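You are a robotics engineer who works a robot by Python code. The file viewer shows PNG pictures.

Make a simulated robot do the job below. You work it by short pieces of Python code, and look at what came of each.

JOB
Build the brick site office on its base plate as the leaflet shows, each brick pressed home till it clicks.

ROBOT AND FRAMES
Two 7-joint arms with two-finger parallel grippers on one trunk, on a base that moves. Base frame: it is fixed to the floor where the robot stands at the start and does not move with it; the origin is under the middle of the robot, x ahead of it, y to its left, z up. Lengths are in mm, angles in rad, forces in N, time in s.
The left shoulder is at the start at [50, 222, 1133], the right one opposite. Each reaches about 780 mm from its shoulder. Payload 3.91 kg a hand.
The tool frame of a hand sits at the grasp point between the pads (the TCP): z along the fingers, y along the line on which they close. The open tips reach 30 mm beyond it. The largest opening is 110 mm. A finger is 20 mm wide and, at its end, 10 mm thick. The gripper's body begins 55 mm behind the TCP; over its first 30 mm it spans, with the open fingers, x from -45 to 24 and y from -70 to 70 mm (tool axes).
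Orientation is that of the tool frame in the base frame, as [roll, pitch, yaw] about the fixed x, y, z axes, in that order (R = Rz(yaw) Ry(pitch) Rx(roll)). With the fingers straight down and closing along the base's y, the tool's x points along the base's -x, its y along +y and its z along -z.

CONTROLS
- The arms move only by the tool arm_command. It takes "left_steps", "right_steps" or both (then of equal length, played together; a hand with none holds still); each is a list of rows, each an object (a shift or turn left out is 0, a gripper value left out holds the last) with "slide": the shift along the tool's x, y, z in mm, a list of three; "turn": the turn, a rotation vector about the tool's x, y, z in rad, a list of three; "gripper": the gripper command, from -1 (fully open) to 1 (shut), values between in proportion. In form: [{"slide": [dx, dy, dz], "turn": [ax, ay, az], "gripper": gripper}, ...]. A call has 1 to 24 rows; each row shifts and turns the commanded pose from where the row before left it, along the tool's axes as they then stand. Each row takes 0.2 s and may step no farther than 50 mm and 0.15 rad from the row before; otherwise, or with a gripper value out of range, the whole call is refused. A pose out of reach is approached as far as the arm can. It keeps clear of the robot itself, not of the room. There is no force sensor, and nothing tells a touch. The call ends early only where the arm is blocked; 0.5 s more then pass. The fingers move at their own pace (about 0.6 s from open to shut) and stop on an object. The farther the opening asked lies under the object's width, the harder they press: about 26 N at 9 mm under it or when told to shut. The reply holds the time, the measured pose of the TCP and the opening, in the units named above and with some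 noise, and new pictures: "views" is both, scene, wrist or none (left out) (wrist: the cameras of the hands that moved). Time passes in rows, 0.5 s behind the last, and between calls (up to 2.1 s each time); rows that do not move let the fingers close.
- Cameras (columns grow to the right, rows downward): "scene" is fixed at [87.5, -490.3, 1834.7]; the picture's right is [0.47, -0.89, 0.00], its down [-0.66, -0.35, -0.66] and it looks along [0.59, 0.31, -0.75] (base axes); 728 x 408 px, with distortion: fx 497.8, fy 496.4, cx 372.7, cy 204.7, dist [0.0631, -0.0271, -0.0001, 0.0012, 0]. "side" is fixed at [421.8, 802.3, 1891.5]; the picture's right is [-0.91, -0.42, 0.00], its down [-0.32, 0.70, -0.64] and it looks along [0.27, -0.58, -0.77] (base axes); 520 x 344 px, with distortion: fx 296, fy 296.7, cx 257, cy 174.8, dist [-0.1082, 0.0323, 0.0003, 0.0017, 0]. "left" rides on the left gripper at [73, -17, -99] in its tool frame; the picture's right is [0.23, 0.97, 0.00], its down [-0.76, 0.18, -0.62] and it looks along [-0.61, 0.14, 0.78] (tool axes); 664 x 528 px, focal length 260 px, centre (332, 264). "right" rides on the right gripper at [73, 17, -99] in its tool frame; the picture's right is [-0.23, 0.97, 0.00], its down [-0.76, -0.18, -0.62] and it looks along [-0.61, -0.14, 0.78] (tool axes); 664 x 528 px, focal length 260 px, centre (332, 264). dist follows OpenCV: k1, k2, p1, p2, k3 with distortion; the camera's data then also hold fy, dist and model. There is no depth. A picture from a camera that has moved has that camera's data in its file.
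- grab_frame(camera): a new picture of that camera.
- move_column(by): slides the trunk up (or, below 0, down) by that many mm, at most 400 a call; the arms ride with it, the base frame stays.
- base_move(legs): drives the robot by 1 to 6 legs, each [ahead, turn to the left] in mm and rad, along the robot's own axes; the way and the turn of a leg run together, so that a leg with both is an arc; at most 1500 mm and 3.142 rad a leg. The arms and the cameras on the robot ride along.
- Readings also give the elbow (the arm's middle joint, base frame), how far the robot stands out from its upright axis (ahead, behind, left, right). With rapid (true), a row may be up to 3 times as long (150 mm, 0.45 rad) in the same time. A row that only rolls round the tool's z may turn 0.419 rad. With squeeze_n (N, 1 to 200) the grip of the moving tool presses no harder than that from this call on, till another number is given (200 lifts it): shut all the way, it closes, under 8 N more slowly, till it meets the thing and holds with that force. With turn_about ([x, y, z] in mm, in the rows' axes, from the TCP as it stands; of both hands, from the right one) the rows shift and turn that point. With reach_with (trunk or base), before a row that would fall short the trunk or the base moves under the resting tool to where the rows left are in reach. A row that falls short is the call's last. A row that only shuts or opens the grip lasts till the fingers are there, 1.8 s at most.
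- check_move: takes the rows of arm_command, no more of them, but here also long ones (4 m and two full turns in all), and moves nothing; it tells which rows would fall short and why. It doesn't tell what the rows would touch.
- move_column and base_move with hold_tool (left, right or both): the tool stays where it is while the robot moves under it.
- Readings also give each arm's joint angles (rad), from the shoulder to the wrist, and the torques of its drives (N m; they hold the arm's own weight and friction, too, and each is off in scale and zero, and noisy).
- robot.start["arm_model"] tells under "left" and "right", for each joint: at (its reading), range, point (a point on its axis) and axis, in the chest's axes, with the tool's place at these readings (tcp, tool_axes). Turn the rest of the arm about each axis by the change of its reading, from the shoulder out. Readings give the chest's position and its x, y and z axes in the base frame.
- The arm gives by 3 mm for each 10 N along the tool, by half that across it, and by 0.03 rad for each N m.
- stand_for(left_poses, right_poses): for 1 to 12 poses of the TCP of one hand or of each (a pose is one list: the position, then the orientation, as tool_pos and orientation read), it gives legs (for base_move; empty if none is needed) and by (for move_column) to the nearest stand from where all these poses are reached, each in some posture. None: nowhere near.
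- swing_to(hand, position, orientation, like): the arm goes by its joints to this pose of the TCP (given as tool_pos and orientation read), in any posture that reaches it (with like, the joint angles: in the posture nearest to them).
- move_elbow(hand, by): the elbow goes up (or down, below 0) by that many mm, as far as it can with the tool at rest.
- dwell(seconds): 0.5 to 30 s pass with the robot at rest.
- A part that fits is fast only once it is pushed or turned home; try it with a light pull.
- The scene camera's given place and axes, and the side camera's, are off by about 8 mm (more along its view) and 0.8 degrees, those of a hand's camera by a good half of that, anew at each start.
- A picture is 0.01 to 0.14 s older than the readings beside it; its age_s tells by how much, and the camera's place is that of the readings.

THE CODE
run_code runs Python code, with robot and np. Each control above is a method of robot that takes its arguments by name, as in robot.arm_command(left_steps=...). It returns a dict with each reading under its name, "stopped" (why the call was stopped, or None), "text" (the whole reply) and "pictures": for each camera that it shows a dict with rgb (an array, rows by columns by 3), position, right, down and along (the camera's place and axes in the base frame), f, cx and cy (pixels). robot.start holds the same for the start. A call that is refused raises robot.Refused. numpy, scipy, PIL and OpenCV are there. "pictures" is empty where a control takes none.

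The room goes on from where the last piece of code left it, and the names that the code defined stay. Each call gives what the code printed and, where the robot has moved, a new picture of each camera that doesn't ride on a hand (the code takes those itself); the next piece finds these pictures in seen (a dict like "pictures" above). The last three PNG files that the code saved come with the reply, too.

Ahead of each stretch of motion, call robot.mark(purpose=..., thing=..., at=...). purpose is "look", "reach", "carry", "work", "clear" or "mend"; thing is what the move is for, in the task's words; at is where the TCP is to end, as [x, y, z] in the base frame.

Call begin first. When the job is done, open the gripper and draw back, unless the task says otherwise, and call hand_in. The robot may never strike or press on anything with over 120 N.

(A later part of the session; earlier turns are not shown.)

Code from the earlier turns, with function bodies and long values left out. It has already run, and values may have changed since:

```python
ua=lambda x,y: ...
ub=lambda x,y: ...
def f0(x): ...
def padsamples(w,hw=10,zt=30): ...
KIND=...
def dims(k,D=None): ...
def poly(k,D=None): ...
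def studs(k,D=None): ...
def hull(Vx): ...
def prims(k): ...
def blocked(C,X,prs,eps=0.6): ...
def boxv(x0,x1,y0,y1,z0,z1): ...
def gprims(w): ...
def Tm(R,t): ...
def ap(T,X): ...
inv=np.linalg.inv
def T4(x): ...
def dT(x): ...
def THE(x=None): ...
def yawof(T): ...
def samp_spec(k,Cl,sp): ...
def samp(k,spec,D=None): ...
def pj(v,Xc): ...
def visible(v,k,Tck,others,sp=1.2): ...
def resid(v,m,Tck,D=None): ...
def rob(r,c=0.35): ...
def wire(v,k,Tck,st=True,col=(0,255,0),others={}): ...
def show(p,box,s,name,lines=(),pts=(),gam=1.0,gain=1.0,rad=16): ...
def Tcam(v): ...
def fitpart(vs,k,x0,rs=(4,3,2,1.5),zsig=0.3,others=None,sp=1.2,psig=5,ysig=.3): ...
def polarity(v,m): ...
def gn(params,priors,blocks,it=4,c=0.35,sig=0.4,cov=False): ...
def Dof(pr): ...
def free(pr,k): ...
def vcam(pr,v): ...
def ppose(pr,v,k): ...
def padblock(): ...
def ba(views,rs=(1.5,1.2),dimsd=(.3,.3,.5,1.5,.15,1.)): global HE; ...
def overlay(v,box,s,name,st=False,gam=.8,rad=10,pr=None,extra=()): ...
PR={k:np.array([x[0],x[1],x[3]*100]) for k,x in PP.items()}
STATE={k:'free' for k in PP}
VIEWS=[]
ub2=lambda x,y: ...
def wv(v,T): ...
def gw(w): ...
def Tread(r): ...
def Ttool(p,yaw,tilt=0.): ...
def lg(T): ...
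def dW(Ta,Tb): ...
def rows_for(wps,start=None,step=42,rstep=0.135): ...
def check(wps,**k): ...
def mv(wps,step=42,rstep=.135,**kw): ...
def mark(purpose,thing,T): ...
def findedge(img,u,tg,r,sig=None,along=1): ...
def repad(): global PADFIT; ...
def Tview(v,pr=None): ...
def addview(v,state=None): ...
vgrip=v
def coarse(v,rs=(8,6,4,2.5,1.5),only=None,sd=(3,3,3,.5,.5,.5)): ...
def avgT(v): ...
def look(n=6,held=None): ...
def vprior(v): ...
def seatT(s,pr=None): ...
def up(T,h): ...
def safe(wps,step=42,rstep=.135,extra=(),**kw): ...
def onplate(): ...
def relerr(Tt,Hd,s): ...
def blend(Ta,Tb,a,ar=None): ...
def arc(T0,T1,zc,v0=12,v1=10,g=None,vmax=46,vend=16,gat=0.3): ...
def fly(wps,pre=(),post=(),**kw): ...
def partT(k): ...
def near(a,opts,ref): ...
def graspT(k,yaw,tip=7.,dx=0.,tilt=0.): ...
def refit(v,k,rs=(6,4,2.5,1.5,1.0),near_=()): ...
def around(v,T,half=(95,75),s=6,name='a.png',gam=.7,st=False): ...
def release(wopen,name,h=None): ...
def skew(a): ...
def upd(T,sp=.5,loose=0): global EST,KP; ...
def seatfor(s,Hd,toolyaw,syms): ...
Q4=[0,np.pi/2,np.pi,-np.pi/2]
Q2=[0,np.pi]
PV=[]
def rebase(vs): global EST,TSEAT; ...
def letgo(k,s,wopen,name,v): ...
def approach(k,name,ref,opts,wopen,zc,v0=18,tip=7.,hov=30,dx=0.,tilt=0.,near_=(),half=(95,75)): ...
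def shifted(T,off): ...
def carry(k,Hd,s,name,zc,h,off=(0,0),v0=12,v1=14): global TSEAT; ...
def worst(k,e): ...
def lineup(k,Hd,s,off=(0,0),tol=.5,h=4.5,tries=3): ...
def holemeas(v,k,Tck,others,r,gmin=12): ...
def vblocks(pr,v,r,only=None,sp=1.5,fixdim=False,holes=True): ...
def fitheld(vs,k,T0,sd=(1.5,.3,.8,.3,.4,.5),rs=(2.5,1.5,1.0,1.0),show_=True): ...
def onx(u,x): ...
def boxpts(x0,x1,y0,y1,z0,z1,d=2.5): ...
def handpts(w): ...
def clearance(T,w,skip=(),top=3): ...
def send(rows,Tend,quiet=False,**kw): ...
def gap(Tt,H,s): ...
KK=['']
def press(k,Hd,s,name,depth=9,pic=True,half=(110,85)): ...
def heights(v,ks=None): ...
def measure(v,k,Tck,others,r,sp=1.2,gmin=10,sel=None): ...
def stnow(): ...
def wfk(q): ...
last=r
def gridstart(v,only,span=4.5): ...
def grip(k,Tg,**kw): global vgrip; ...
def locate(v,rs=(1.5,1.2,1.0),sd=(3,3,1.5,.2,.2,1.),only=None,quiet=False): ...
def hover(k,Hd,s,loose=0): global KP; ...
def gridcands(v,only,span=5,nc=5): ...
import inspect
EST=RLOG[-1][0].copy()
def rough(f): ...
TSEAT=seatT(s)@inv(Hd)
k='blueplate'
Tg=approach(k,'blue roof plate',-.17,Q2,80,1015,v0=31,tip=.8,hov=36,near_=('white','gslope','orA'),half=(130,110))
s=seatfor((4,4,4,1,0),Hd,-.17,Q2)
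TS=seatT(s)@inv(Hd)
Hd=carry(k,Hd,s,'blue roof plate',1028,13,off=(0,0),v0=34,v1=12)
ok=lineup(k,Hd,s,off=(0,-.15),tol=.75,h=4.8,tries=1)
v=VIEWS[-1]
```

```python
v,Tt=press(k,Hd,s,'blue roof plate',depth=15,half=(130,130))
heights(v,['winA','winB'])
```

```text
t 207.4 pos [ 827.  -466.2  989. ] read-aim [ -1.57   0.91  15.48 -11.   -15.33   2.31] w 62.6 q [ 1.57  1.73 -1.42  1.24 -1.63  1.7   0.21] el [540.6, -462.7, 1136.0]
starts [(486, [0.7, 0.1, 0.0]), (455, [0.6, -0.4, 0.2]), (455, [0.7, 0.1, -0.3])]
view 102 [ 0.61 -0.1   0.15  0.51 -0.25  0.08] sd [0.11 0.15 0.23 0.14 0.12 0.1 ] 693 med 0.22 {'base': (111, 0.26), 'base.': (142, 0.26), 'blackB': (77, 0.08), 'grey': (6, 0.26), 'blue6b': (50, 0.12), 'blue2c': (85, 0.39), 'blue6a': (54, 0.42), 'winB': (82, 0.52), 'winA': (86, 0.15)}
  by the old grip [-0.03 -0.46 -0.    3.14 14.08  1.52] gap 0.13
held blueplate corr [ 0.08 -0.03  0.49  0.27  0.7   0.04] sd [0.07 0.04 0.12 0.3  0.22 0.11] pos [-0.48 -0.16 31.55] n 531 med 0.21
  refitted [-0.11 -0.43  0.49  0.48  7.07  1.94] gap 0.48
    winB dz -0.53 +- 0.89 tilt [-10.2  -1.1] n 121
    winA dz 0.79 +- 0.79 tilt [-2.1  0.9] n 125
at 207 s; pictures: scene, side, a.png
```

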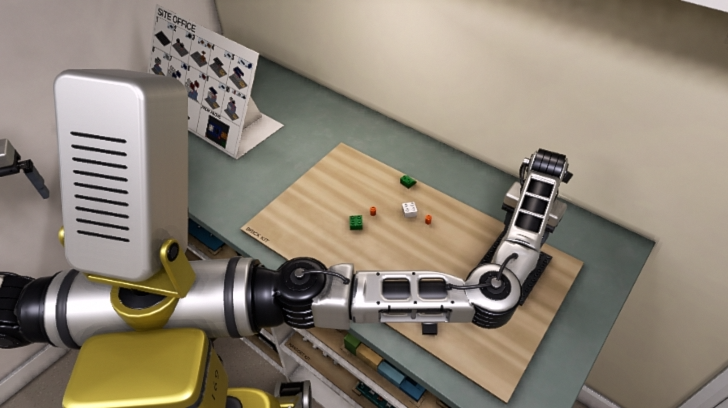

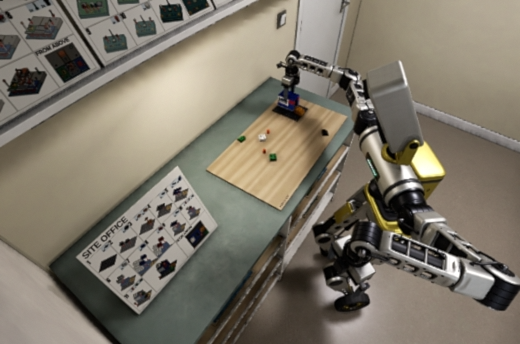

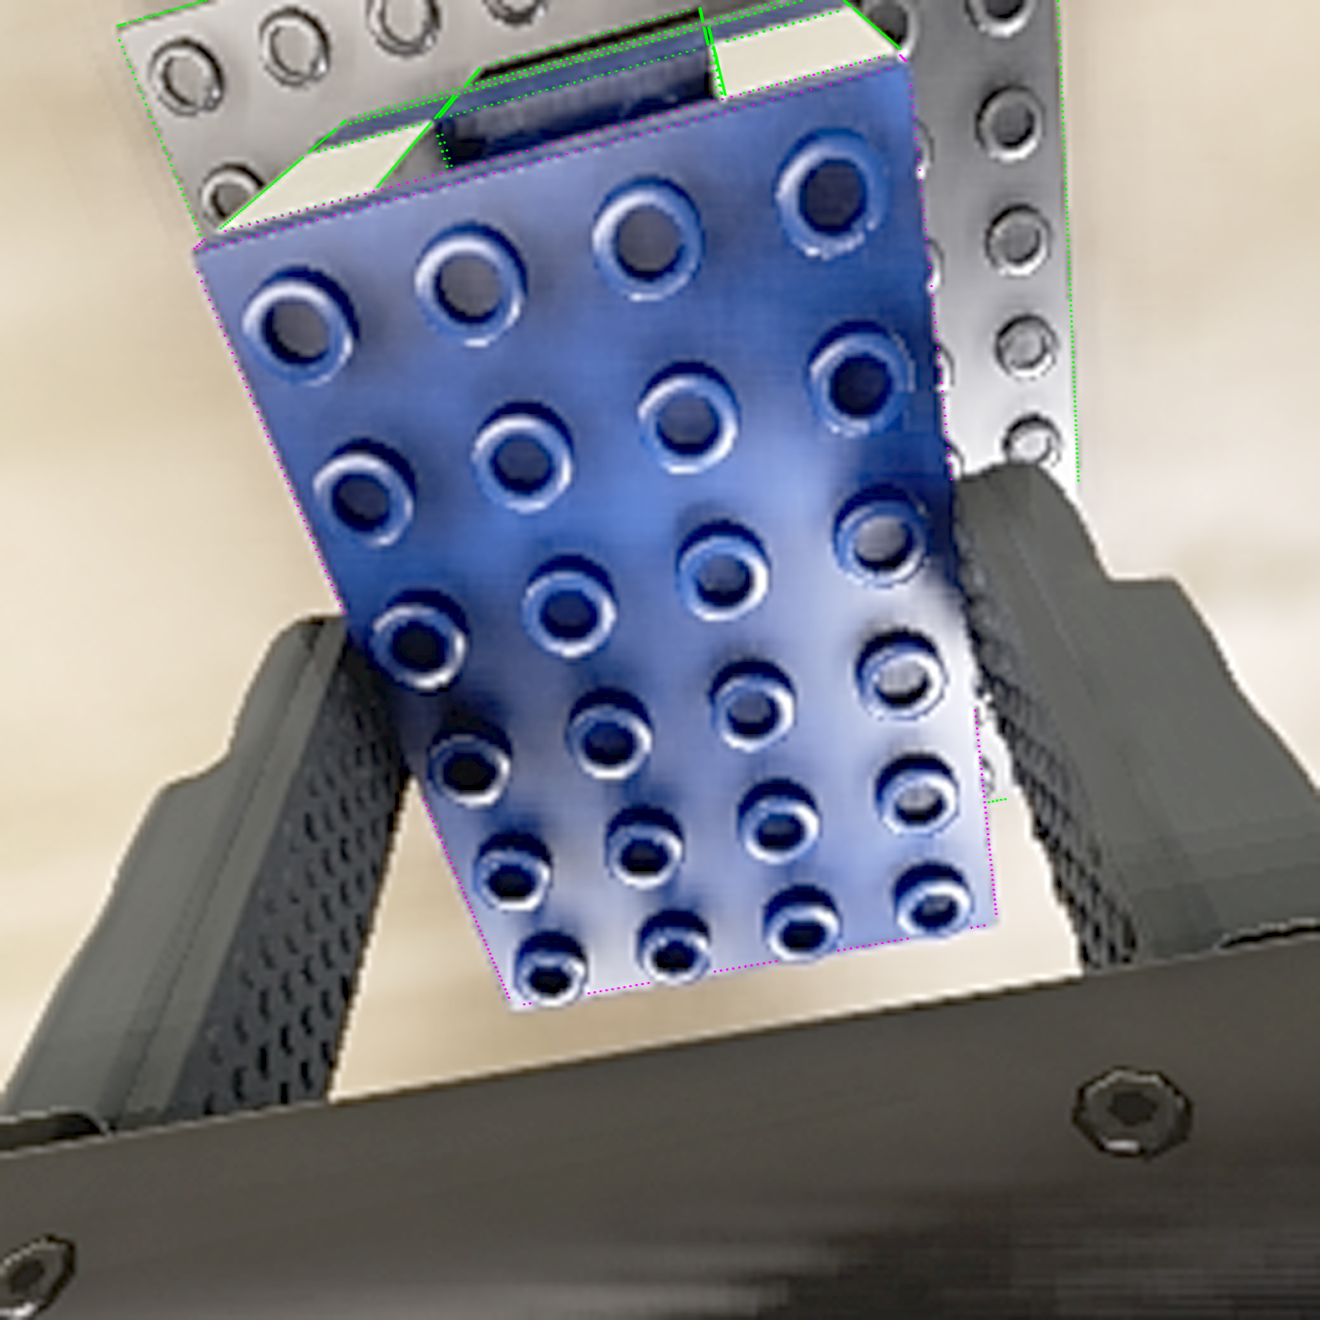

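```python
rough(gap)
def deeper(k,Hd,s,name,depth,half=(130,130)):
    mark('work',name,TSEAT)
    safe([(up(TSEAT,-depth),None,2.5)])
    v=look(held=(k,Hd)); Tt=locate(v,only=onplate(),sd=(2,2,2.5,.3,.3,.4))
    print('  by the old grip',relerr(Tt,Hd,s),'gap',gap(Tt,Hd,s))
    H2=fitheld([v],k,Hd,sd=(.3,.3,1.5,1,1,.3)); print('  refitted',relerr(Tt,H2,s),'gap',gap(Tt,H2,s))
    v['held']=(k,H2); around(v,Tt@H2,half=half,s=660/half[0],gam=.55)
    return v,Tt,H2
print(np.round(EST[:3,3],1),np.round(TSEAT[:3,3],1))
v,Tt,H2=deeper(k,Hd,s,'blue roof plate',19)
```

```text
gap lfast_lfa:Tt, H binary_op:@ sfast:Tb lglobal:seatT + NULL lfast:s call:1 sfast_lfa:Ts, Tt lglobal:THE + NULL call:0 binary_op:@ lconst:None lconst:3 bslice:2 lconst:3 btuple:2 binary_su: sfast_lfa:c, Tb lconst:None lconst:3 bslice:2 lconst:3 btuple:2 binary_su: lconst:0 lconst:0 lglobal:dims + NULL lglobal:KK lconst:0 binary_su: call:1 lconst:3 binary_su: blist:3 binary_op:+ sfast_lfa:top, top lfast:c binary_op:- sfast_lfa:d, Tb lconst:None lconst:3 bslice:2 lconst:3 btuple:2 binary_su: lfast:Ts lconst:None lconst:3 bslice:2 lconst:3 btuple:2 binary_su: binary_op:- sfast:e lfast:e lconst:None lconst:2 binary_sl: lfast:d lconst:None lconst:2 binary_sl: binary_op:@ unary_neg: lfast:d lconst:None lconst:2 binary_sl: lfast:d lconst:None lconst:2 binary_sl: binary_op:@ binary_op:/ sfast:a lglobal:round + NULL lglobal:float + NULL lfast:e lconst:2 binary_su: lfast_lfa:a, d lconst:2 binary_su: binary_op:* binary_op:+ call:1 lconst:2 call:2 return_va:

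[ 828.6 -467.1  973.5] [ 828.6 -467.1  988.5]
t 208.0 pos [ 826.9 -466.1  988.8] read-aim [ -1.67   1.01  19.28  -9.65 -19.6    2.33] w 62.6 q [ 1.57  1.73 -1.42  1.24 -1.63  1.69  0.21] el [540.6, -462.7, 1136.0]
starts [(490, [1.1, -0.3, 0.1]), (473, [1.1, -0.1, -0.2]), (469, [1.0, -0.8, 0.3])]
view 103 [ 1.08 -0.31 -0.05  0.45 -0.31  0.14] sd [0.1  0.15 0.23 0.14 0.11 0.11] 693 med 0.2 {'base': (111, 0.23), 'base.': (142, 0.28), 'blackB': (77, 0.08), 'grey': (6, 0.17), 'blue6b': (50, 0.15), 'blue2c': (85, 0.32), 'blue6a': (54, 0.31), 'winB': (82, 0.33), 'winA': (86, 0.12)}
  by the old grip [-0.06 -0.38 -0.07  2.83 16.57  1.54] gap -0.02
held blueplate corr [ 0.04 -0.    0.5   0.45  1.1   0.01] sd [0.08 0.04 0.13 0.34 0.23 0.11] pos [-0.52 -0.19 31.54] n 504 med 0.2
  refitted [-0.1  -0.38  0.43 -1.66  5.58  1.71] gap 0.42
at 208 s; pictures: scene, side, a.png
```

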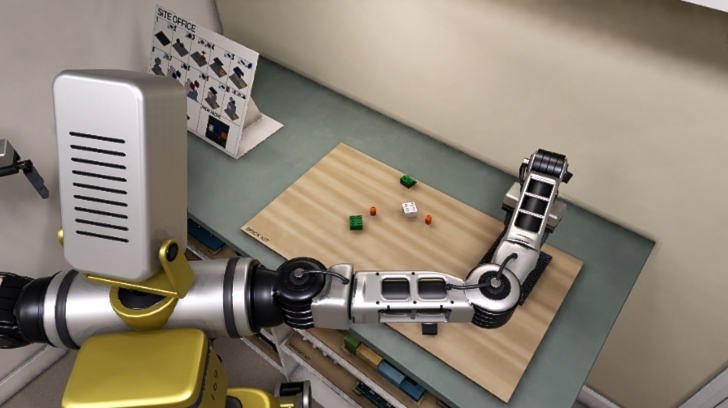

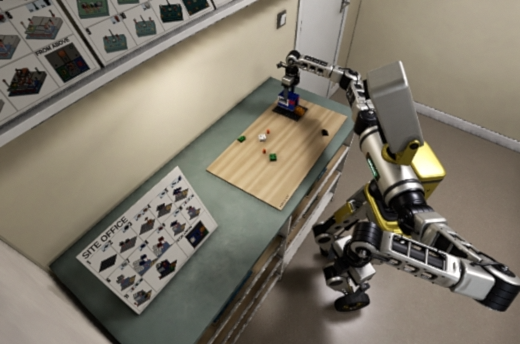

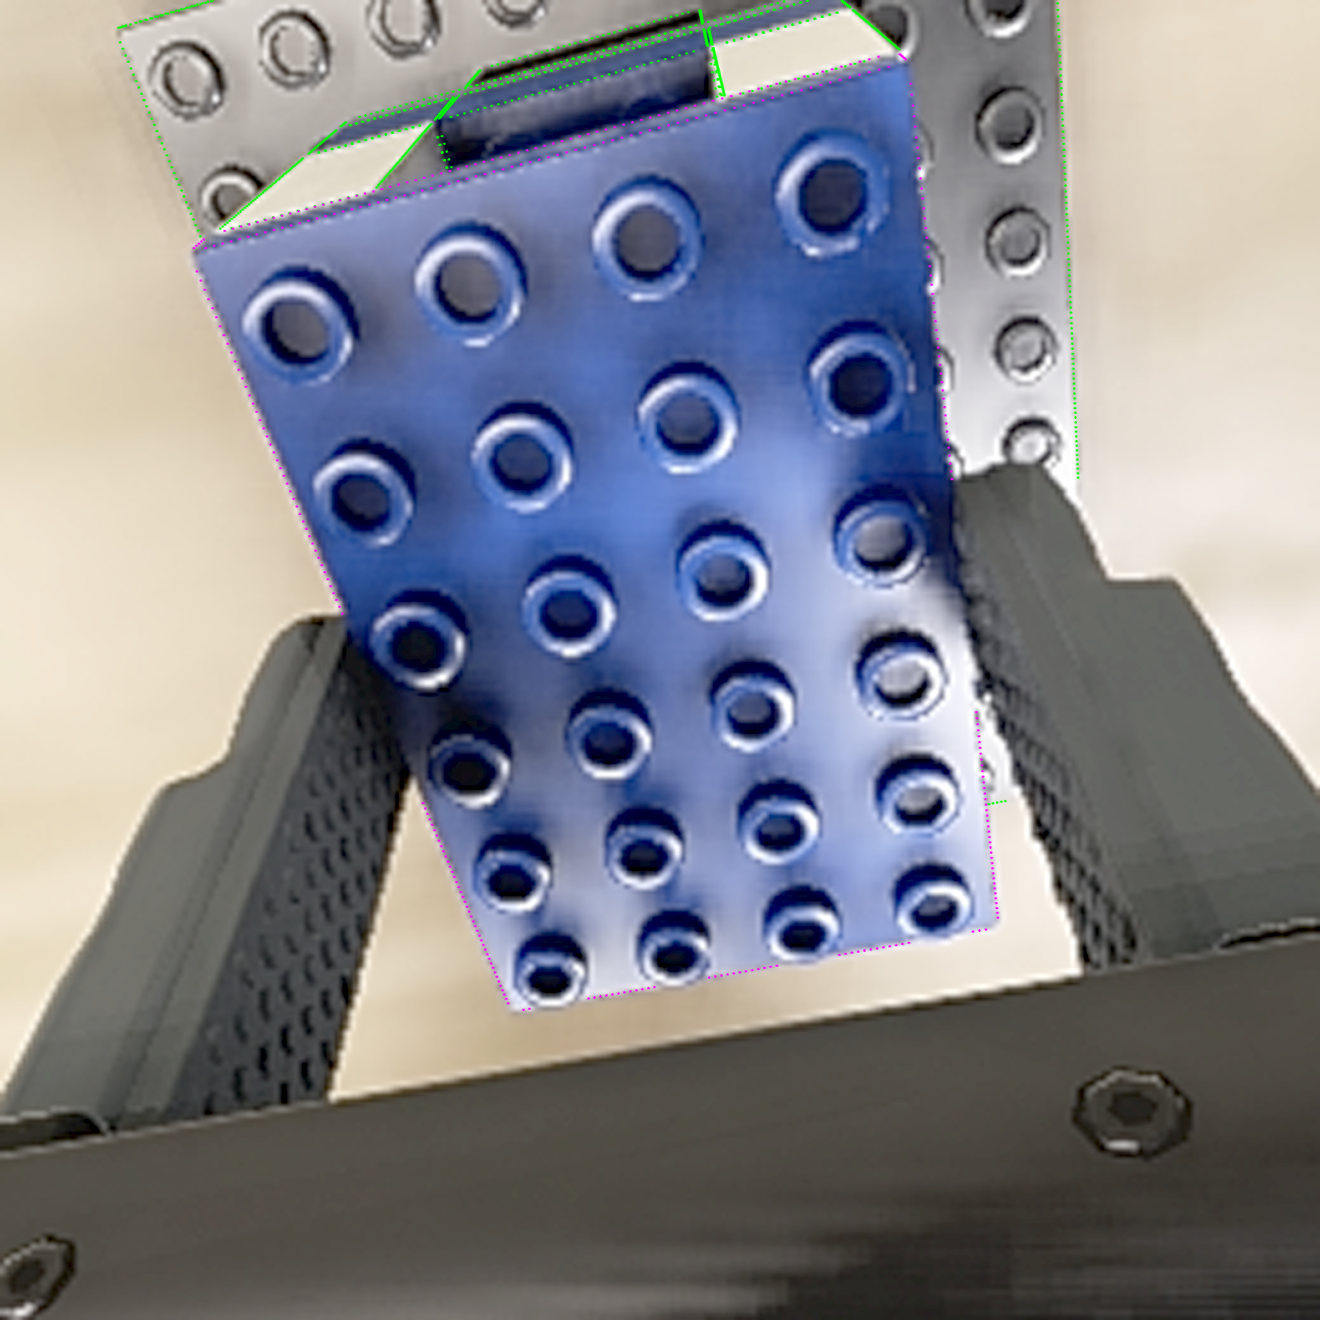

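```python
letgo(k,s,73,'blue roof plate',v)
v=look(); Tt=locate(v,only=[n for n in onplate() if n not in('blueplate','winB')],sd=(2,2,2.5,.3,.3,.4))
heights(v,['blueplate','winA','winB'])
print(np.round(dW(Tt,EST),2))
around(v,partT('blueplate') if False else seatT(s),half=(130,130),s=5,gam=.7)
```

```text
plate [ 811.62 -464.96  297.96] shift [-0.77 -0.71 -0.04  2.04]
starts [(427, [-1.6, -1.3, 0.2]), (424, [-1.7, -1.3, 0.3]), (422, [-1.6, -1.2, 0.1])]
view 104 [-1.68 -1.33  0.23  0.21 -0.21  0.27] sd [0.12 0.18 0.21 0.16 0.13 0.11] 594 med 0.15 {'base': (108, 0.19), 'base.': (141, 0.23), 'blackB': (76, 0.08), 'grey': (6, 0.59), 'blue6b': (50, 0.14), 'blue2c': (75, 0.32), 'blue6a': (52, 0.44), 'winA': (86, 0.09)}
    winB dz -0.25 +- 0.83 tilt [-8.1 -0.3] n 120
    winA dz 0.55 +- 0.69 tilt [-1.3  0.1] n 126
    blueplate dz 0.39 +- 0.09 tilt [ 1.3 -9.4] n 714
[-0.01  0.28  0.15  3.77  1.25  0.67]
at 210 s; pictures: scene, side, a.png
```

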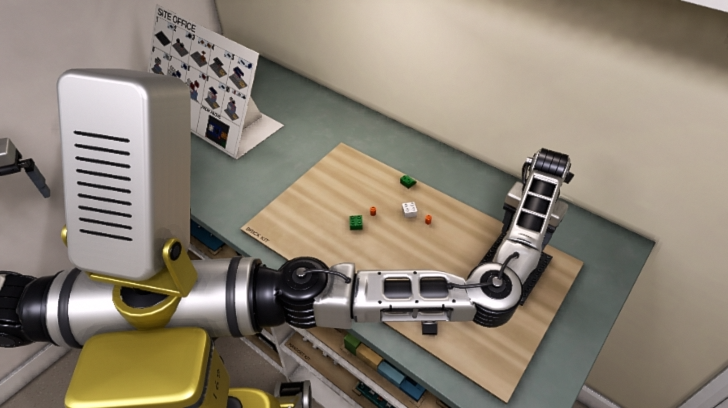

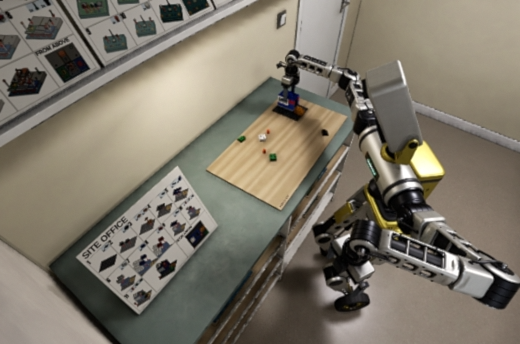

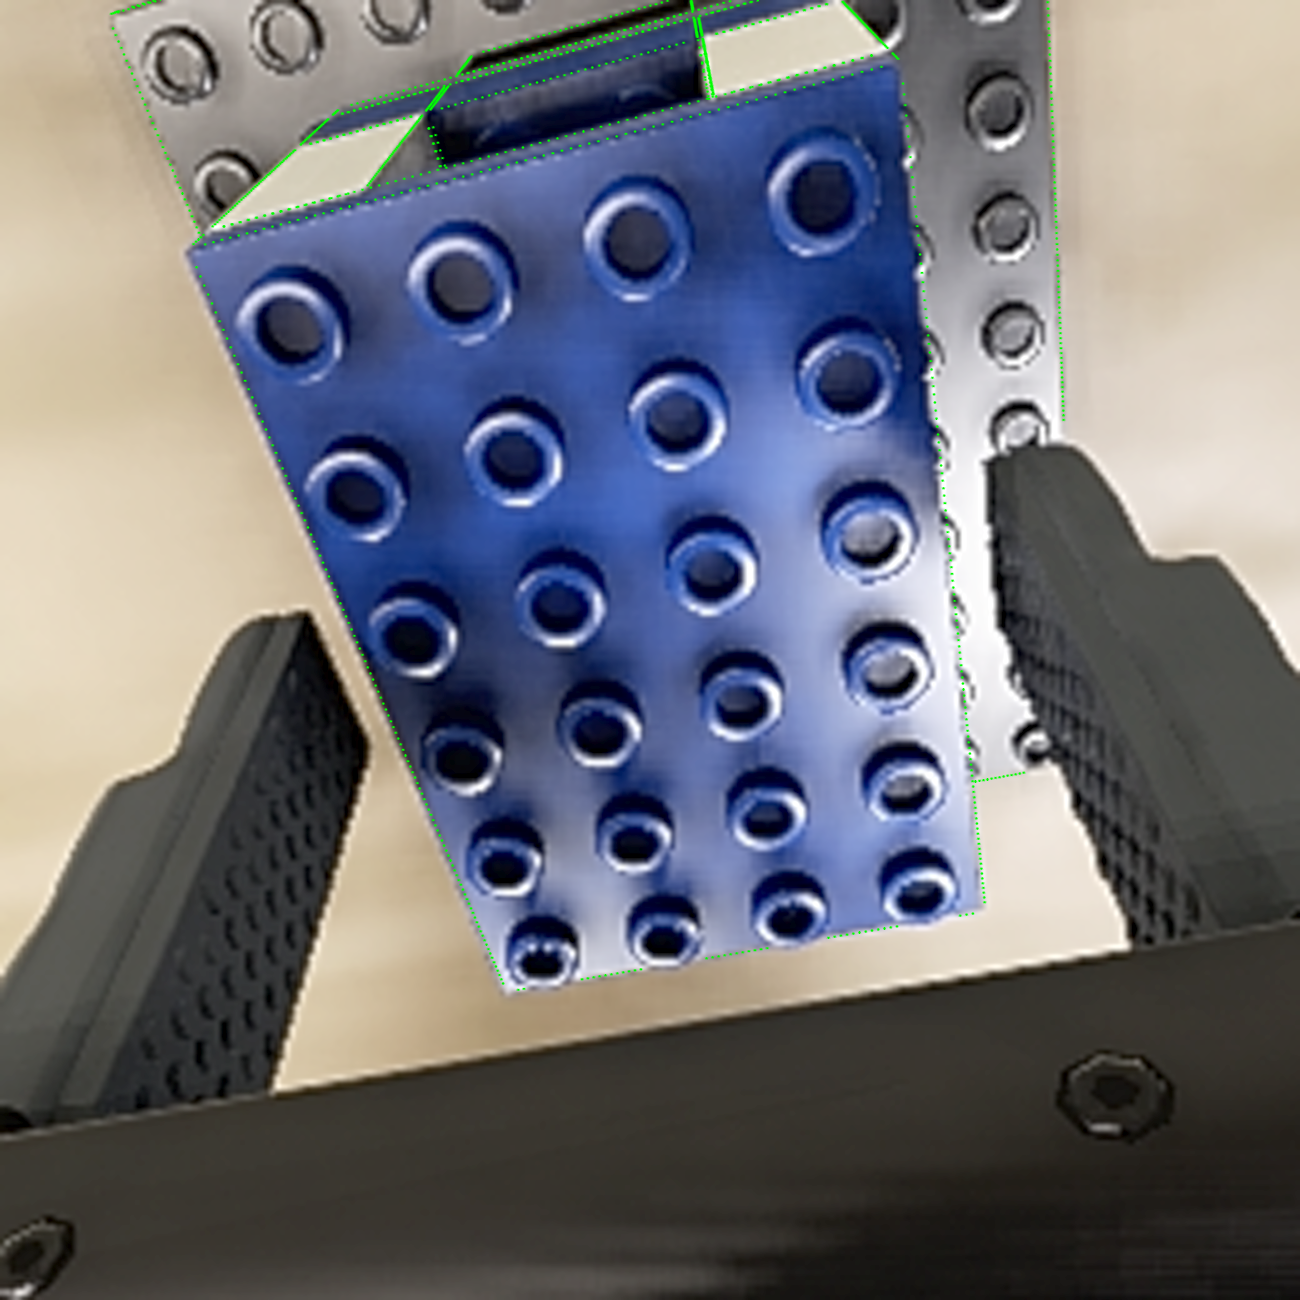

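```python
Tp=shifted(TSEAT,(-16,0,9))
mark('work','blue roof plate',Tp)
w=[(up(TSEAT,9),None,12),(up(TSEAT,17),None,12),(shifted(TSEAT,(-5,0,19)),None,12),(shifted(TSEAT,(-11,0,19)),gw(38),12),(shifted(TSEAT,(-16,0,18)),None,12)]
send(rows_for(w)+[{}],w[-1][0])
v=look(); Tt=locate(v,only=[n for n in onplate() if n not in('blueplate','winB')],sd=(2,2,2.5,.3,.3,.4)); upd(Tt,.35)
heights(v,['blueplate'])
print(np.round(dW(Tt,Tp),2), last['right_width'])
if abs(last['right_width']-38)<2.5 and np.linalg.norm(dW(Tt,Tp)[:2])<3:
    safe([(up(Tp,2),None,5),(up(Tp,-17),None,3.5)])
    v=look(); Tt=locate(v,only=[n for n in onplate() if n not in('blueplate','winB')],sd=(2,2,2.5,.3,.3,.4))
    heights(v,['blueplate','winA','winB']); print(np.round(dW(Tt,Tp),2))
around(v,seatT(s),half=(130,130),s=5,gam=.7)
```

```text
t 211.3 pos [ 843.4 -468.6 1007.7] read-aim [-0.19  1.8   1.18  2.73 -0.3   5.01] w 37.9 q [ 1.58  1.65 -1.33  1.11 -1.68  1.78  0.15] el [561.0, -452.0, 1137.1]
starts [(420, [-1.1, 0.1, 0.3]), (417, [-1.1, 0.0, 0.2]), (409, [-1.1, -0.1, 0.2])]
view 105 [-1.15 -0.01  0.29  0.2  -0.11  0.28] sd [0.17 0.2  0.19 0.14 0.16 0.12] 533 med 0.16 {'base': (172, 0.1), 'blackB': (76, 0.11), 'grey': (6, 0.49), 'blue6b': (50, 0.19), 'blue2c': (84, 0.26), 'blue6a': (56, 0.2), 'winA': (89, 0.2)}
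    blueplate dz 0.37 +- 0.13 tilt [-4.3 -6.9] n 485
[-0.79  1.75  9.93  5.17  1.11  2.15] 37.9
t 213.0 pos [ 843.7 -470.9  999.3] read-aim [  0.11  -0.5   18.78  -5.4  -12.18   4.96] w 37.7 q [ 1.55  1.66 -1.35  1.11 -1.66  1.73  0.15] el [559.4, -452.5, 1141.0]
starts [(426, [-1.5, -1.0, 0.2]), (403, [-1.5, -1.2, 0.3]), (399, [-1.5, -1.2, 0.3])]
view 106 [-1.55 -1.18 -0.19  0.09 -0.09  0.33] sd [0.16 0.18 0.19 0.14 0.16 0.13] 522 med 0.15 {'base': (161, 0.12), 'blackB': (75, 0.14), 'grey': (6, 0.04), 'blue6b': (50, 0.08), 'blue2c': (85, 0.29), 'blue6a': (56, 0.17), 'winA': (89, 0.16)}
    winB dz -0.27 +- 0.69 tilt [-11.7  -1.4] n 126
    winA dz 0.73 +- 0.62 tilt [-4.   2.7] n 130
    blueplate dz 0.22 +- 0.16 tilt [-5.3 -3.4] n 403
[ -0.55   1.36   1.57  -3.91 -11.43   1.24]
at 213 s; pictures: scene, side, a.png
```

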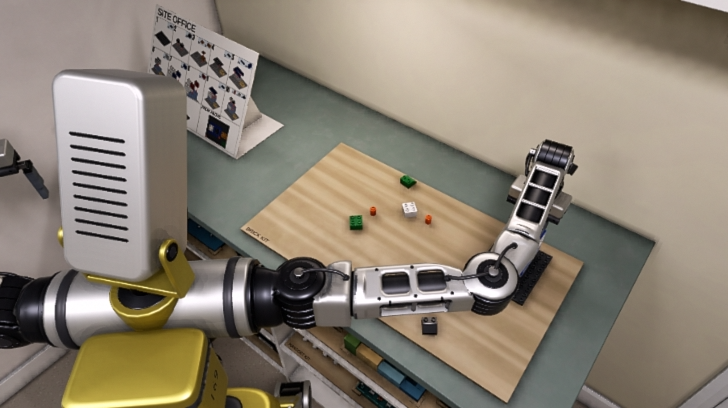

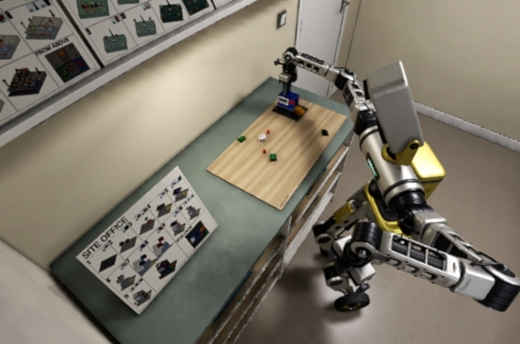

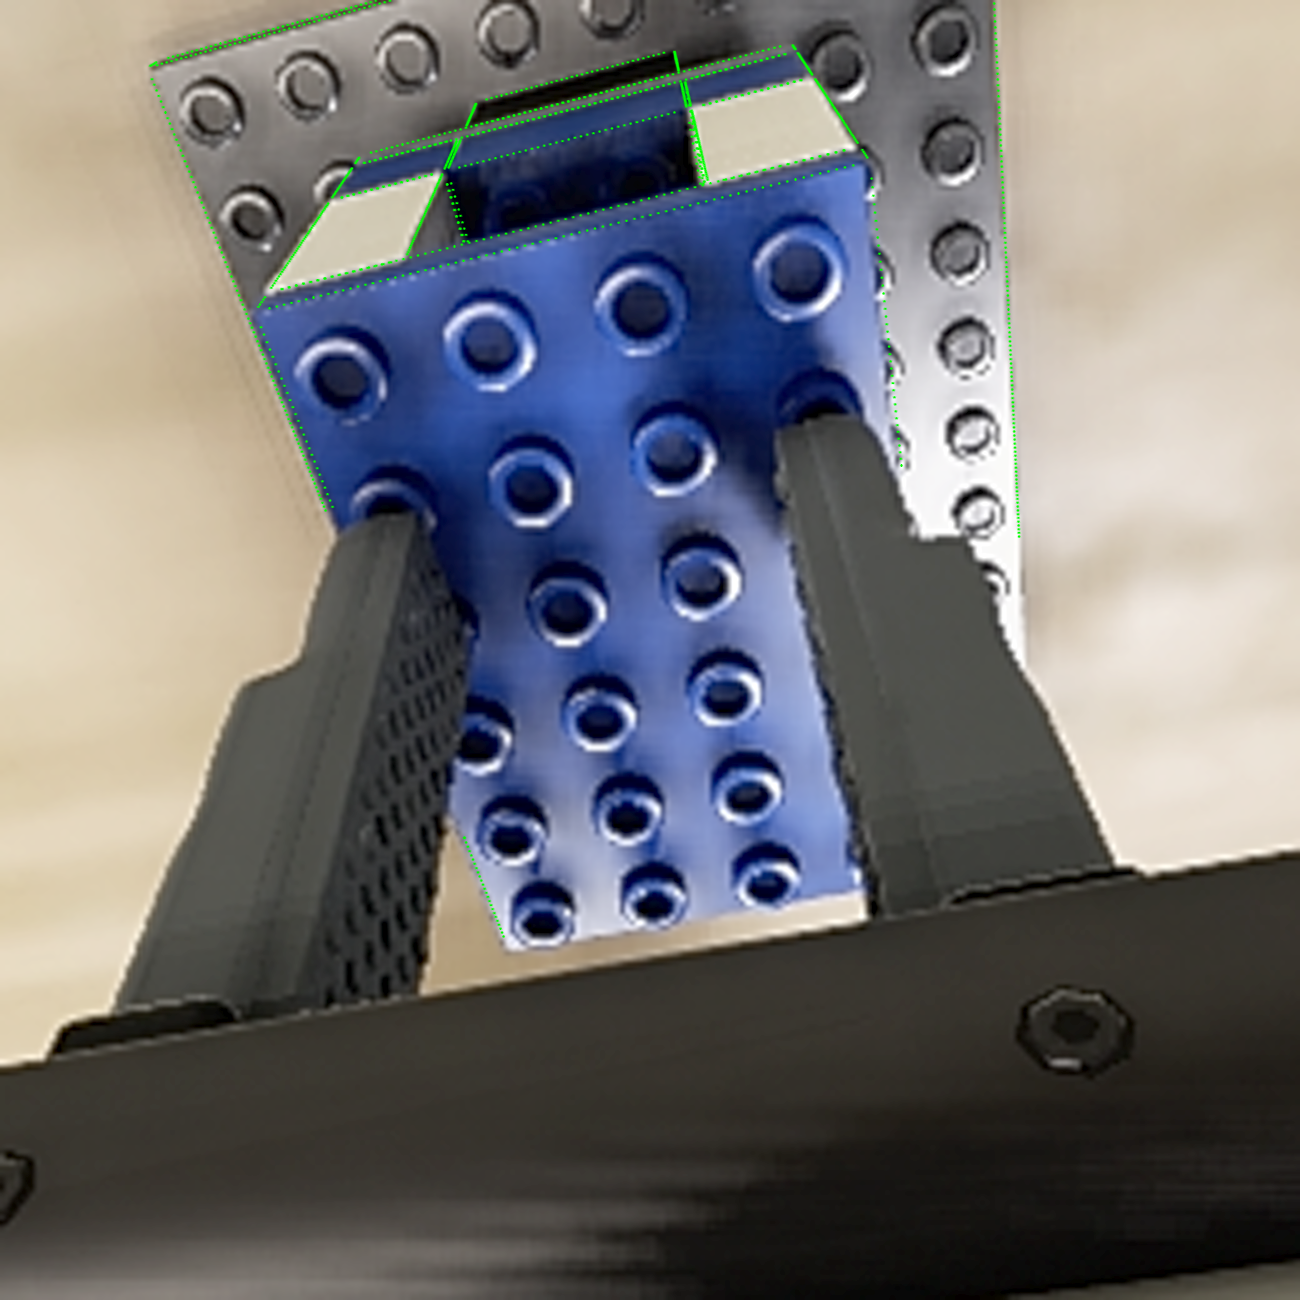

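```python
print({a:np.round(b,2) for a,b in PR.items() if a not in KIND and not isinstance(a,(int,tuple)) and not str(a).startswith('v')})
def freefit(v,k,s,sd=(1,1,1.5,1.5,1.5,1)):
    vv=dict(v); vv['state']={a:b for a,b in v['state'].items() if a!=k}
    Tt=Tview(v) if Tview.__code__.co_argcount==1 else Tview(PR,v)
    H=inv(Tt)@seatT(s); vv['held']=(k,H)
    H2=fitheld([vv],k,H,sd=sd); KK[0]=k
    print('   ->',relerr(Tt,H2,s)); return H2
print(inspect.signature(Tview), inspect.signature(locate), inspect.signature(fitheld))
for v_ in VIEWS[-3:]: freefit(v_,'blueplate',s)
```

```text
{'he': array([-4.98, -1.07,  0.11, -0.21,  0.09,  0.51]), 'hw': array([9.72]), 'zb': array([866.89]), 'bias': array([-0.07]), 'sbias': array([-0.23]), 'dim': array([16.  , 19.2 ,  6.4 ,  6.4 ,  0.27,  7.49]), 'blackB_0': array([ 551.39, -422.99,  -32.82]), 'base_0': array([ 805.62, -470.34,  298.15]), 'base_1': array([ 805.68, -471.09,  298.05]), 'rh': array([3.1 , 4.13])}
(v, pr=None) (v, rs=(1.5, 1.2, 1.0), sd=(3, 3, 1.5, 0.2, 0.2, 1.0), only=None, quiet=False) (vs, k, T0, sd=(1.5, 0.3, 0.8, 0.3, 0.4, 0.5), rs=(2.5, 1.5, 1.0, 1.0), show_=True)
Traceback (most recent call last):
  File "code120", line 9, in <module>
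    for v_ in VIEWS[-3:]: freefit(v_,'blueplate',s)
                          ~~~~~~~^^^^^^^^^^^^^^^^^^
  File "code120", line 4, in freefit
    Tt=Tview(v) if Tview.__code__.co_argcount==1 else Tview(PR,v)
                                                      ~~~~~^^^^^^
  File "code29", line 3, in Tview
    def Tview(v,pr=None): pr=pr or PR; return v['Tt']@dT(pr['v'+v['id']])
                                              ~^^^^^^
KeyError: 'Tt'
at 213 s; pictures: none, as the robot has not moved
```

```python
def freefit(v,k,s,sd=(1,1,1.5,1.5,1.5,1)):
    vv=dict(v); vv['state']={a:b for a,b in v['state'].items() if a!=k}
    Tt=Tview(v)
    H=inv(Tt)@seatT(s); vv['held']=(k,H)
    H2=fitheld([vv],k,H,sd=sd); KK[0]=k
    print('   ->',relerr(Tt,H2,s)); return H2
for v_ in VIEWS[-3:]: freefit(v_,'blueplate',s)
# control: the grey plate, known to be home, in the first views after it was placed
n=0
for v_ in VIEWS:
    st=v_['state']
    if st.get('grey','free')!='free' and 'v'+v_['id'] in PR and np.linalg.norm(v_['Tt'][:2,3]-[820,-465])<70 and n<5:
        b0=PR['base'].copy()
        print(v_['id'],end=' '); 
        try: freefit(v_,'grey',st['grey'])
        except Exception as e: print(e)
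        n+=1
```

```text
held blueplate corr [-0.04  0.35  0.17  0.68 -0.56  0.07] sd [0.05 0.04 0.1  0.33 0.23 0.11] pos [-0.49 -0.15 31.32] n 716 med 0.2
   -> [ 0.04 -0.35  0.17 -6.84  5.61  0.68]
held blueplate corr [ 0.09  0.23  0.49 -0.13 -1.02  0.18] sd [0.11 0.08 0.21 0.57 0.33 0.15] pos [-15.39   1.35  50.44] n 480 med 0.21
   -> [-0.09 -0.23  0.49  1.28 10.2   1.75]
held blueplate corr [ 0.16  0.43  0.28 -0.04 -1.18  0.15] sd [0.11 0.09 0.2  0.65 0.44 0.18] pos [-16.19   0.48  42.09] n 395 med 0.23
   -> [-0.16 -0.43  0.28  0.38 11.78  1.48]
42 held grey corr [ 0.44  0.94  0.17 -0.15 -0.03  0.17] sd [0.24 0.28 0.57 0.81 0.85 0.38] pos [  4.6  -31.62  53.41] n 184 med 0.44
   -> [-0.44 -0.94  0.17  1.5   0.28  1.67]
43 held grey corr [ 0.37  0.75 -0.32  0.12 -0.26 -0.05] sd [0.21 0.25 0.47 0.75 0.76 0.35] pos [  5.56 -32.17  48.33] n 182 med 0.39
   -> [-0.37 -0.75 -0.32 -1.24  2.58 -0.54]
44 held grey corr [ 0.33  0.44  0.22  0.23 -0.25  0.06] sd [0.23 0.27 0.53 0.84 0.8  0.38] pos [  5.55 -31.6   47.61] n 178 med 0.49
   -> [-0.33 -0.44  0.22 -2.28  2.46  0.57]
45 held grey corr [ 0.22  0.45  0.4  -0.41 -0.05  0.32] sd [0.25 0.26 0.49 0.8  0.78 0.41] pos [  4.91 -31.5   46.5 ] n 178 med 0.49
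   -> [-0.22 -0.45  0.4   4.06  0.53  3.25]
46 held grey corr [ 0.46  0.34  0.17 -0.43 -0.18 -0.06] sd [0.23 0.26 0.49 0.82 0.82 0.39] pos [  5.08 -31.48  42.7 ] n 168 med 0.5
   -> [-0.46 -0.34  0.17  4.31  1.76 -0.55]
at 213 s; pictures: none, as the robot has not moved
```

```python
for v_ in [vgrip]+VIEWS[-8:-3]:
    vv=dict(v_); H2=fitheld([vv],'blueplate',Hd,sd=(1,1,1.5,1.5,1.5,1)); T=v_['Tt']@H2
    print(v_['id'],'tilt by readings',np.round(1000*T[:2,2],1),'z',np.round(T[2,3],2), 'by view', np.round(1000*(Tview(v_)@H2)[:2,2],1))
for v_ in VIEWS[-3:]:
    H2=freefit(v_,'blueplate',s); T=v_['Tt']@H2
    print(v_['id'],'tilt by readings',np.round(1000*T[:2,2],1),'z',np.round(T[2,3],2), 'by view', np.round(1000*(Tview(v_)@H2)[:2,2],1))
print(seatT(s)[:3,3])
```

```text
held blueplate corr [ 0.04 -0.02  0.08 -0.37 -0.21 -0.01] sd [0.05 0.04 0.1  0.33 0.22 0.1 ] pos [-0.52 -0.16 31.96] n 656 med 0.16
98 tilt by readings [0.  6.1] z 867.41 by view [0.  6.1]
held blueplate corr [-0.01 -0.   -0.02 -0.01 -0.2  -0.08] sd [0.06 0.04 0.11 0.35 0.23 0.11] pos [-0.57 -0.19 32.06] n 650 med 0.23
99 tilt by readings [-1.5 -4.5] z 967.35 by view [ 0.6 -5.9]
held blueplate corr [-0.04  0.03 -0.08  0.13 -0.1  -0.07] sd [0.06 0.04 0.11 0.36 0.24 0.11] pos [-0.6  -0.21 32.12] n 647 med 0.24
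100 tilt by readings [-1.9 -5.9] z 961.39 by view [ 0.4 -6.8]
held blueplate corr [-0.01  0.01 -0.04  0.05 -0.19 -0.06] sd [0.06 0.04 0.11 0.35 0.24 0.11] pos [-0.57 -0.2  32.08] n 649 med 0.22
101 tilt by readings [-3.3 -5.6] z 961.2 by view [-1.  -6.4]
held blueplate corr [0.03 0.   0.42 0.55 0.98 0.01] sd [0.09 0.04 0.13 0.36 0.24 0.12] pos [-0.53 -0.19 31.63] n 501 med 0.2
102 tilt by readings [-6.3  3.8] z 957.03 by view [-4.6 -1.6]
held blueplate corr [0.03 0.01 0.48 0.55 1.16 0.  ] sd [0.09 0.04 0.13 0.36 0.24 0.12] pos [-0.53 -0.2  31.56] n 504 med 0.19
103 tilt by readings [-7.7  3.2] z 956.82 by view [-5.3 -1.8]
held blueplate corr [-0.04  0.35  0.17  0.68 -0.56  0.07] sd [0.05 0.04 0.1  0.33 0.23 0.11] pos [-0.49 -0.15 31.32] n 716 med 0.2
   -> [ 0.04 -0.35  0.17 -6.84  5.61  0.68]
104 tilt by readings [-8.4 -3.5] z 956.87 by view [-6.6 -5.9]
held blueplate corr [ 0.09  0.23  0.49 -0.13 -1.02  0.18] sd [0.11 0.08 0.21 0.57 0.33 0.15] pos [-15.39   1.35  50.44] n 480 med 0.21
   -> [-0.09 -0.23  0.49  1.28 10.2   1.75]
105 tilt by readings [-10.7   5. ] z 957.24 by view [-9.9  2.9]
held blueplate corr [ 0.16  0.43  0.28 -0.04 -1.18  0.15] sd [0.11 0.09 0.2  0.65 0.44 0.18] pos [-16.19   0.48  42.09] n 395 med 0.23
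   -> [-0.16 -0.43  0.28  0.38 11.78  1.48]
106 tilt by readings [-12.3   3.3] z 956.58 by view [-11.6   2.3]
[ 827.41 -467.54  956.47]
at 213 s; pictures: none, as the robot has not moved
```

```python
for y in (-.94,.63):
    print(y); clearance(graspT('white',y,tip=9),48,skip=('white',))
# roof placings
def planT(s,toolyaw,tip=9,tilt=0.):
    c=seatT(s)[:3,3]; T=Ttool(np.zeros(3),toolyaw,tilt); T[:3,3]=c+[0,0,tip]-30*T[:3,2]; return T
y0=PR['base'][2]/100-np.pi
ST=dict(STATE)
STATE['white']=(2,4,4,2,0)
for ty in (y0,y0+np.pi/2,y0-np.pi/2):
    print('orange',round(ty,2)); clearance(planT((6.5,2.5,4,2,0),ty),25,skip=('blueplate',))
STATE['orB']=(6.5,2.5,4,2,0)
for ty in (y0,):
    for di in (0,-.25):
        print('slope',round(ty,2),di); clearance(planT((5+di,4,4,2,0),ty),41,skip=('blueplate',))
STATE.clear(); STATE.update(ST)
```

```text
-0.94
[('fingers', [(20.9, 'orB'), (41.4, 'gslope'), (71.2, 'orA')]), ('body', [(71.1, 'orB'), (71.6, 'gslope'), (78.9, 'orA')]), ('camera', [(97.8, 'orB'), (126.1, 'gslope'), (153.1, 'blueplate')])]
0.63
[('fingers', [(19.9, 'orB'), (40.2, 'orA'), (71.2, 'gslope')]), ('body', [(70.8, 'orB'), (71.5, 'orA'), (87.3, 'green')]), ('camera', [(97.8, 'gslope'), (124.1, 'orB'), (127.3, 'orA')])]
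orange -0.16
[('fingers', [(12.4, 'redB'), (18.9, 'winA'), (21.1, 'redA')]), ('body', [(77.8, 'white'), (96.4, 'redA'), (96.4, 'redB')]), ('camera', [(97.8, 'white'), (123.4, 'winA'), (123.4, 'winB')])]
orange 1.41
[('fingers', [(11.4, 'redB'), (11.5, 'winA'), (28.4, 'white')]), ('body', [(70.8, 'white'), (96.4, 'redA'), (96.4, 'redB')]), ('camera', [(113.7, 'white'), (129.8, 'redB'), (129.8, 'winA')])]
orange -1.73
[('fingers', [(11.4, 'redB'), (11.5, 'winA'), (28.4, 'white')]), ('body', [(70.8, 'white'), (96.4, 'redB'), (96.4, 'winA')]), ('camera', [(109.4, 'white'), (123.4, 'redA'), (124.5, 'winB')])]
slope -0.16 0
[('fingers', [(6.3, 'orB'), (11.4, 'redA'), (11.4, 'redB')]), ('body', [(70.8, 'orB'), (71.3, 'white'), (96.4, 'redA')]), ('camera', [(97.8, 'white'), (117.3, 'orB'), (123.4, 'winB')])]
slope -0.16 -0.25
[('fingers', [(10.3, 'orB'), (11.4, 'redA'), (11.4, 'redB')]), ('body', [(70.8, 'orB'), (70.9, 'white'), (96.4, 'redA')]), ('camera', [(97.8, 'white'), (119.6, 'orB'), (123.4, 'winB')])]
at 213 s; pictures: none, as the robot has not moved
```

```python
PV.clear()
mark('clear','blue roof plate',up(Tp,20))
k='white'
Tg=approach(k,'white 2x2 brick',.6,Q4,48,1024,v0=34,tip=9,near_=('orB','gslope','orA'))
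print(np.round(dW(EST,Tg),1)); clearance(Tg,48,skip=(k,))
```

```text
yaw 0.6582590872467314
t 215.4 pos [ 856.  -187.1  934.7] read-aim [-0.26 -0.69 -1.19 -4.32  2.97  3.74] w 47.9 q [ 1.42  1.28 -1.41  1.54 -1.61  1.59  0.14] el [643.3, -378.9, 1119.4]
refit white [ 855.84 -187.79  -91.66] moved [-0.43 -1.38 -0.4 ] view [ 0.04  0.14 -0.42  0.01  0.02  0.02] {'gslope': (21, 0.17), 'orA': (104, 0.27), 'orA.': (12, 0.17), 'white': (220, 0.1), 'white.': (48, 0.23)}
[ 0.8  1.  29.2 -0.6  0.2  4.9]
[('fingers', [(19.5, 'orB'), (41.1, 'orA'), (72.4, 'gslope')]), ('body', [(70.8, 'orB'), (71.6, 'orA'), (87.9, 'green')]), ('camera', [(97.8, 'gslope'), (124.0, 'orB'), (127.0, 'orA')])]
at 215 s; pictures: scene, side, c.png
```

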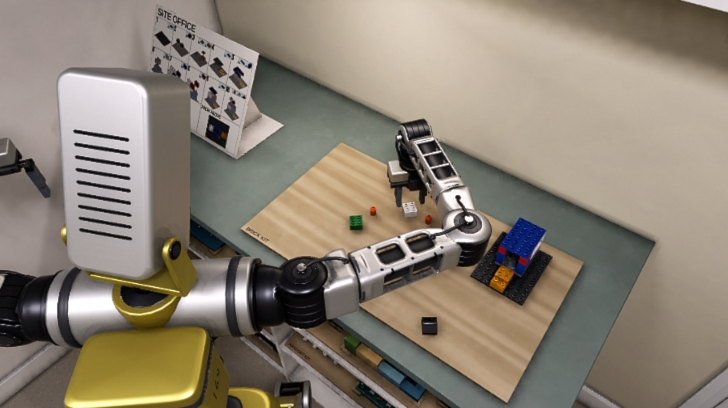

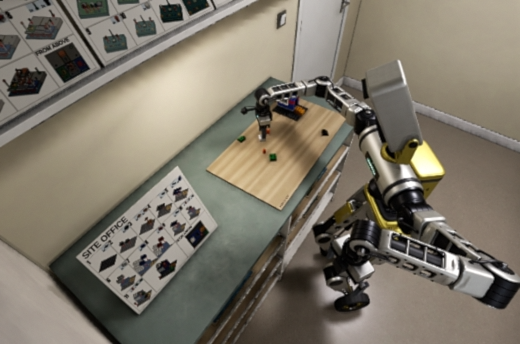

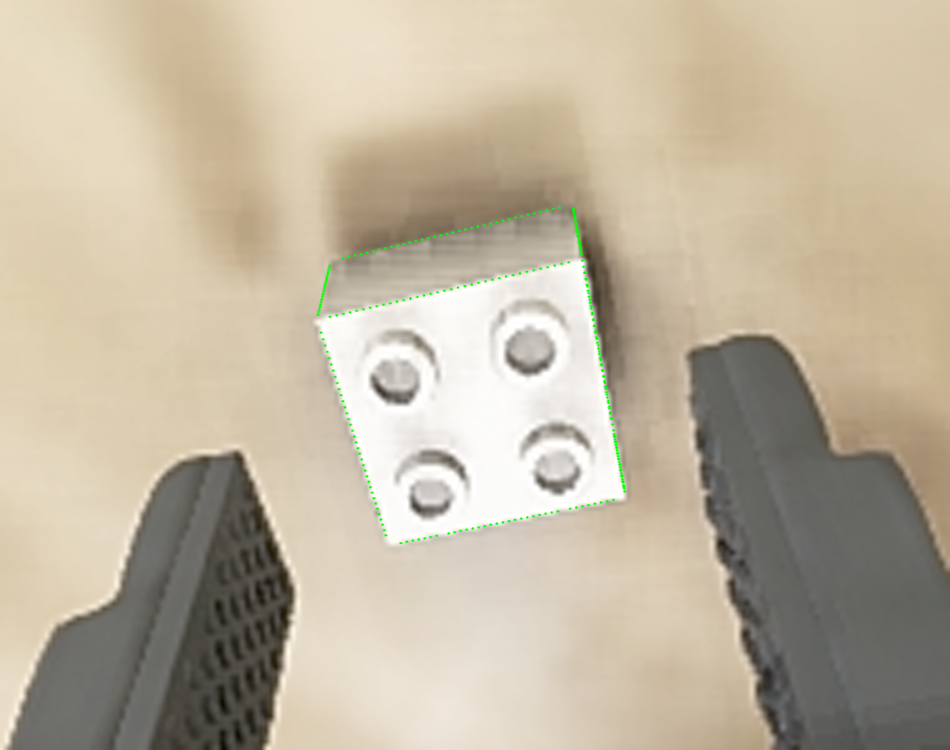

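```python
Hd=grip(k,Tg)
s=seatfor((2,4,4,2,0),Hd,-.17,Q4)
print(s); TS=seatT(s)@inv(Hd); clearance(TS,41); print(TS[:3,3])
assert 29<last['right_width']<33
Hd=carry(k,Hd,s,'white 2x2 brick',1040,13,off=(0,0),v0=36,v1=10)
heights(VIEWS[-1],['blueplate'])
```

```text
t 217.3 pos [ 856.5 -189.7  904.9] read-aim [ 0.66 -1.91 -0.99 -5.89  1.79 -2.22] w 30.5 q [ 1.36  1.28 -1.43  1.54 -1.63  1.51  0.14] el [642.3, -379.3, 1114.2]
held white corr [-0.05  0.05  0.19 -0.06  0.02  0.02] sd [0.09 0.18 0.32 0.19 0.19 0.26] pos [ 0.05 -0.25 38.14] n 188 med 0.21
(2, 4, 4, 2, 1.5707963267948966)
[('fingers', [(4.1, 'blueplate'), (10.5, 'winA'), (10.5, 'winB')]), ('body', [(89.1, 'blueplate'), (95.5, 'winA'), (95.5, 'winB')]), ('camera', [(120.5, 'blueplate'), (126.6, 'winB'), (126.9, 'winA')])]
[ 859.03 -472.95 1001.01]
t 220.1 pos [ 860.5 -471.9 1012.3] read-aim [ 1.47  1.05 -1.71 -2.3   0.96 -0.8 ] w 30.5 q [ 1.51  1.57 -1.23  0.98 -1.73  1.81  0.11] el [581.3, -435.7, 1140.4]
starts [(639, [-0.5, 0.1, 0.4]), (621, [-0.6, 0.0, 0.3]), (581, [-0.6, -0.2, 0.2])]
view 109 [-0.55 -0.03 -1.41  0.42 -0.01  0.3 ] sd [0.1  0.11 0.17 0.09 0.09 0.11] 784 med 0.17 {'base': (160, 0.17), 'blackB': (59, 0.17), 'grey': (6, 0.27), 'blue6b': (46, 0.2), 'blue2c': (90, 0.19), 'blue6a': (58, 0.22), 'winB': (82, 0.11), 'winA': (91, 0.13), 'blueplate': (156, 0.21), 'blueplate.': (36, 0.2)}
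  measured [-1.25 -0.47 12.96 -0.73  0.03 -4.31]  filtered [-1.18 -0.42 12.96 -0.05 -0.04 -2.73]
held white corr [-0.06 -0.02  0.21 -0.1   0.01 -0.02] sd [0.07 0.13 0.24 0.18 0.19 0.24] pos [-0.02 -0.26 38.11] n 376 med 0.17
    blueplate dz 0.05 +- 0.18 tilt [-0.7  1.6] n 268
at 220 s; pictures: scene, side, c.png, b.png
```

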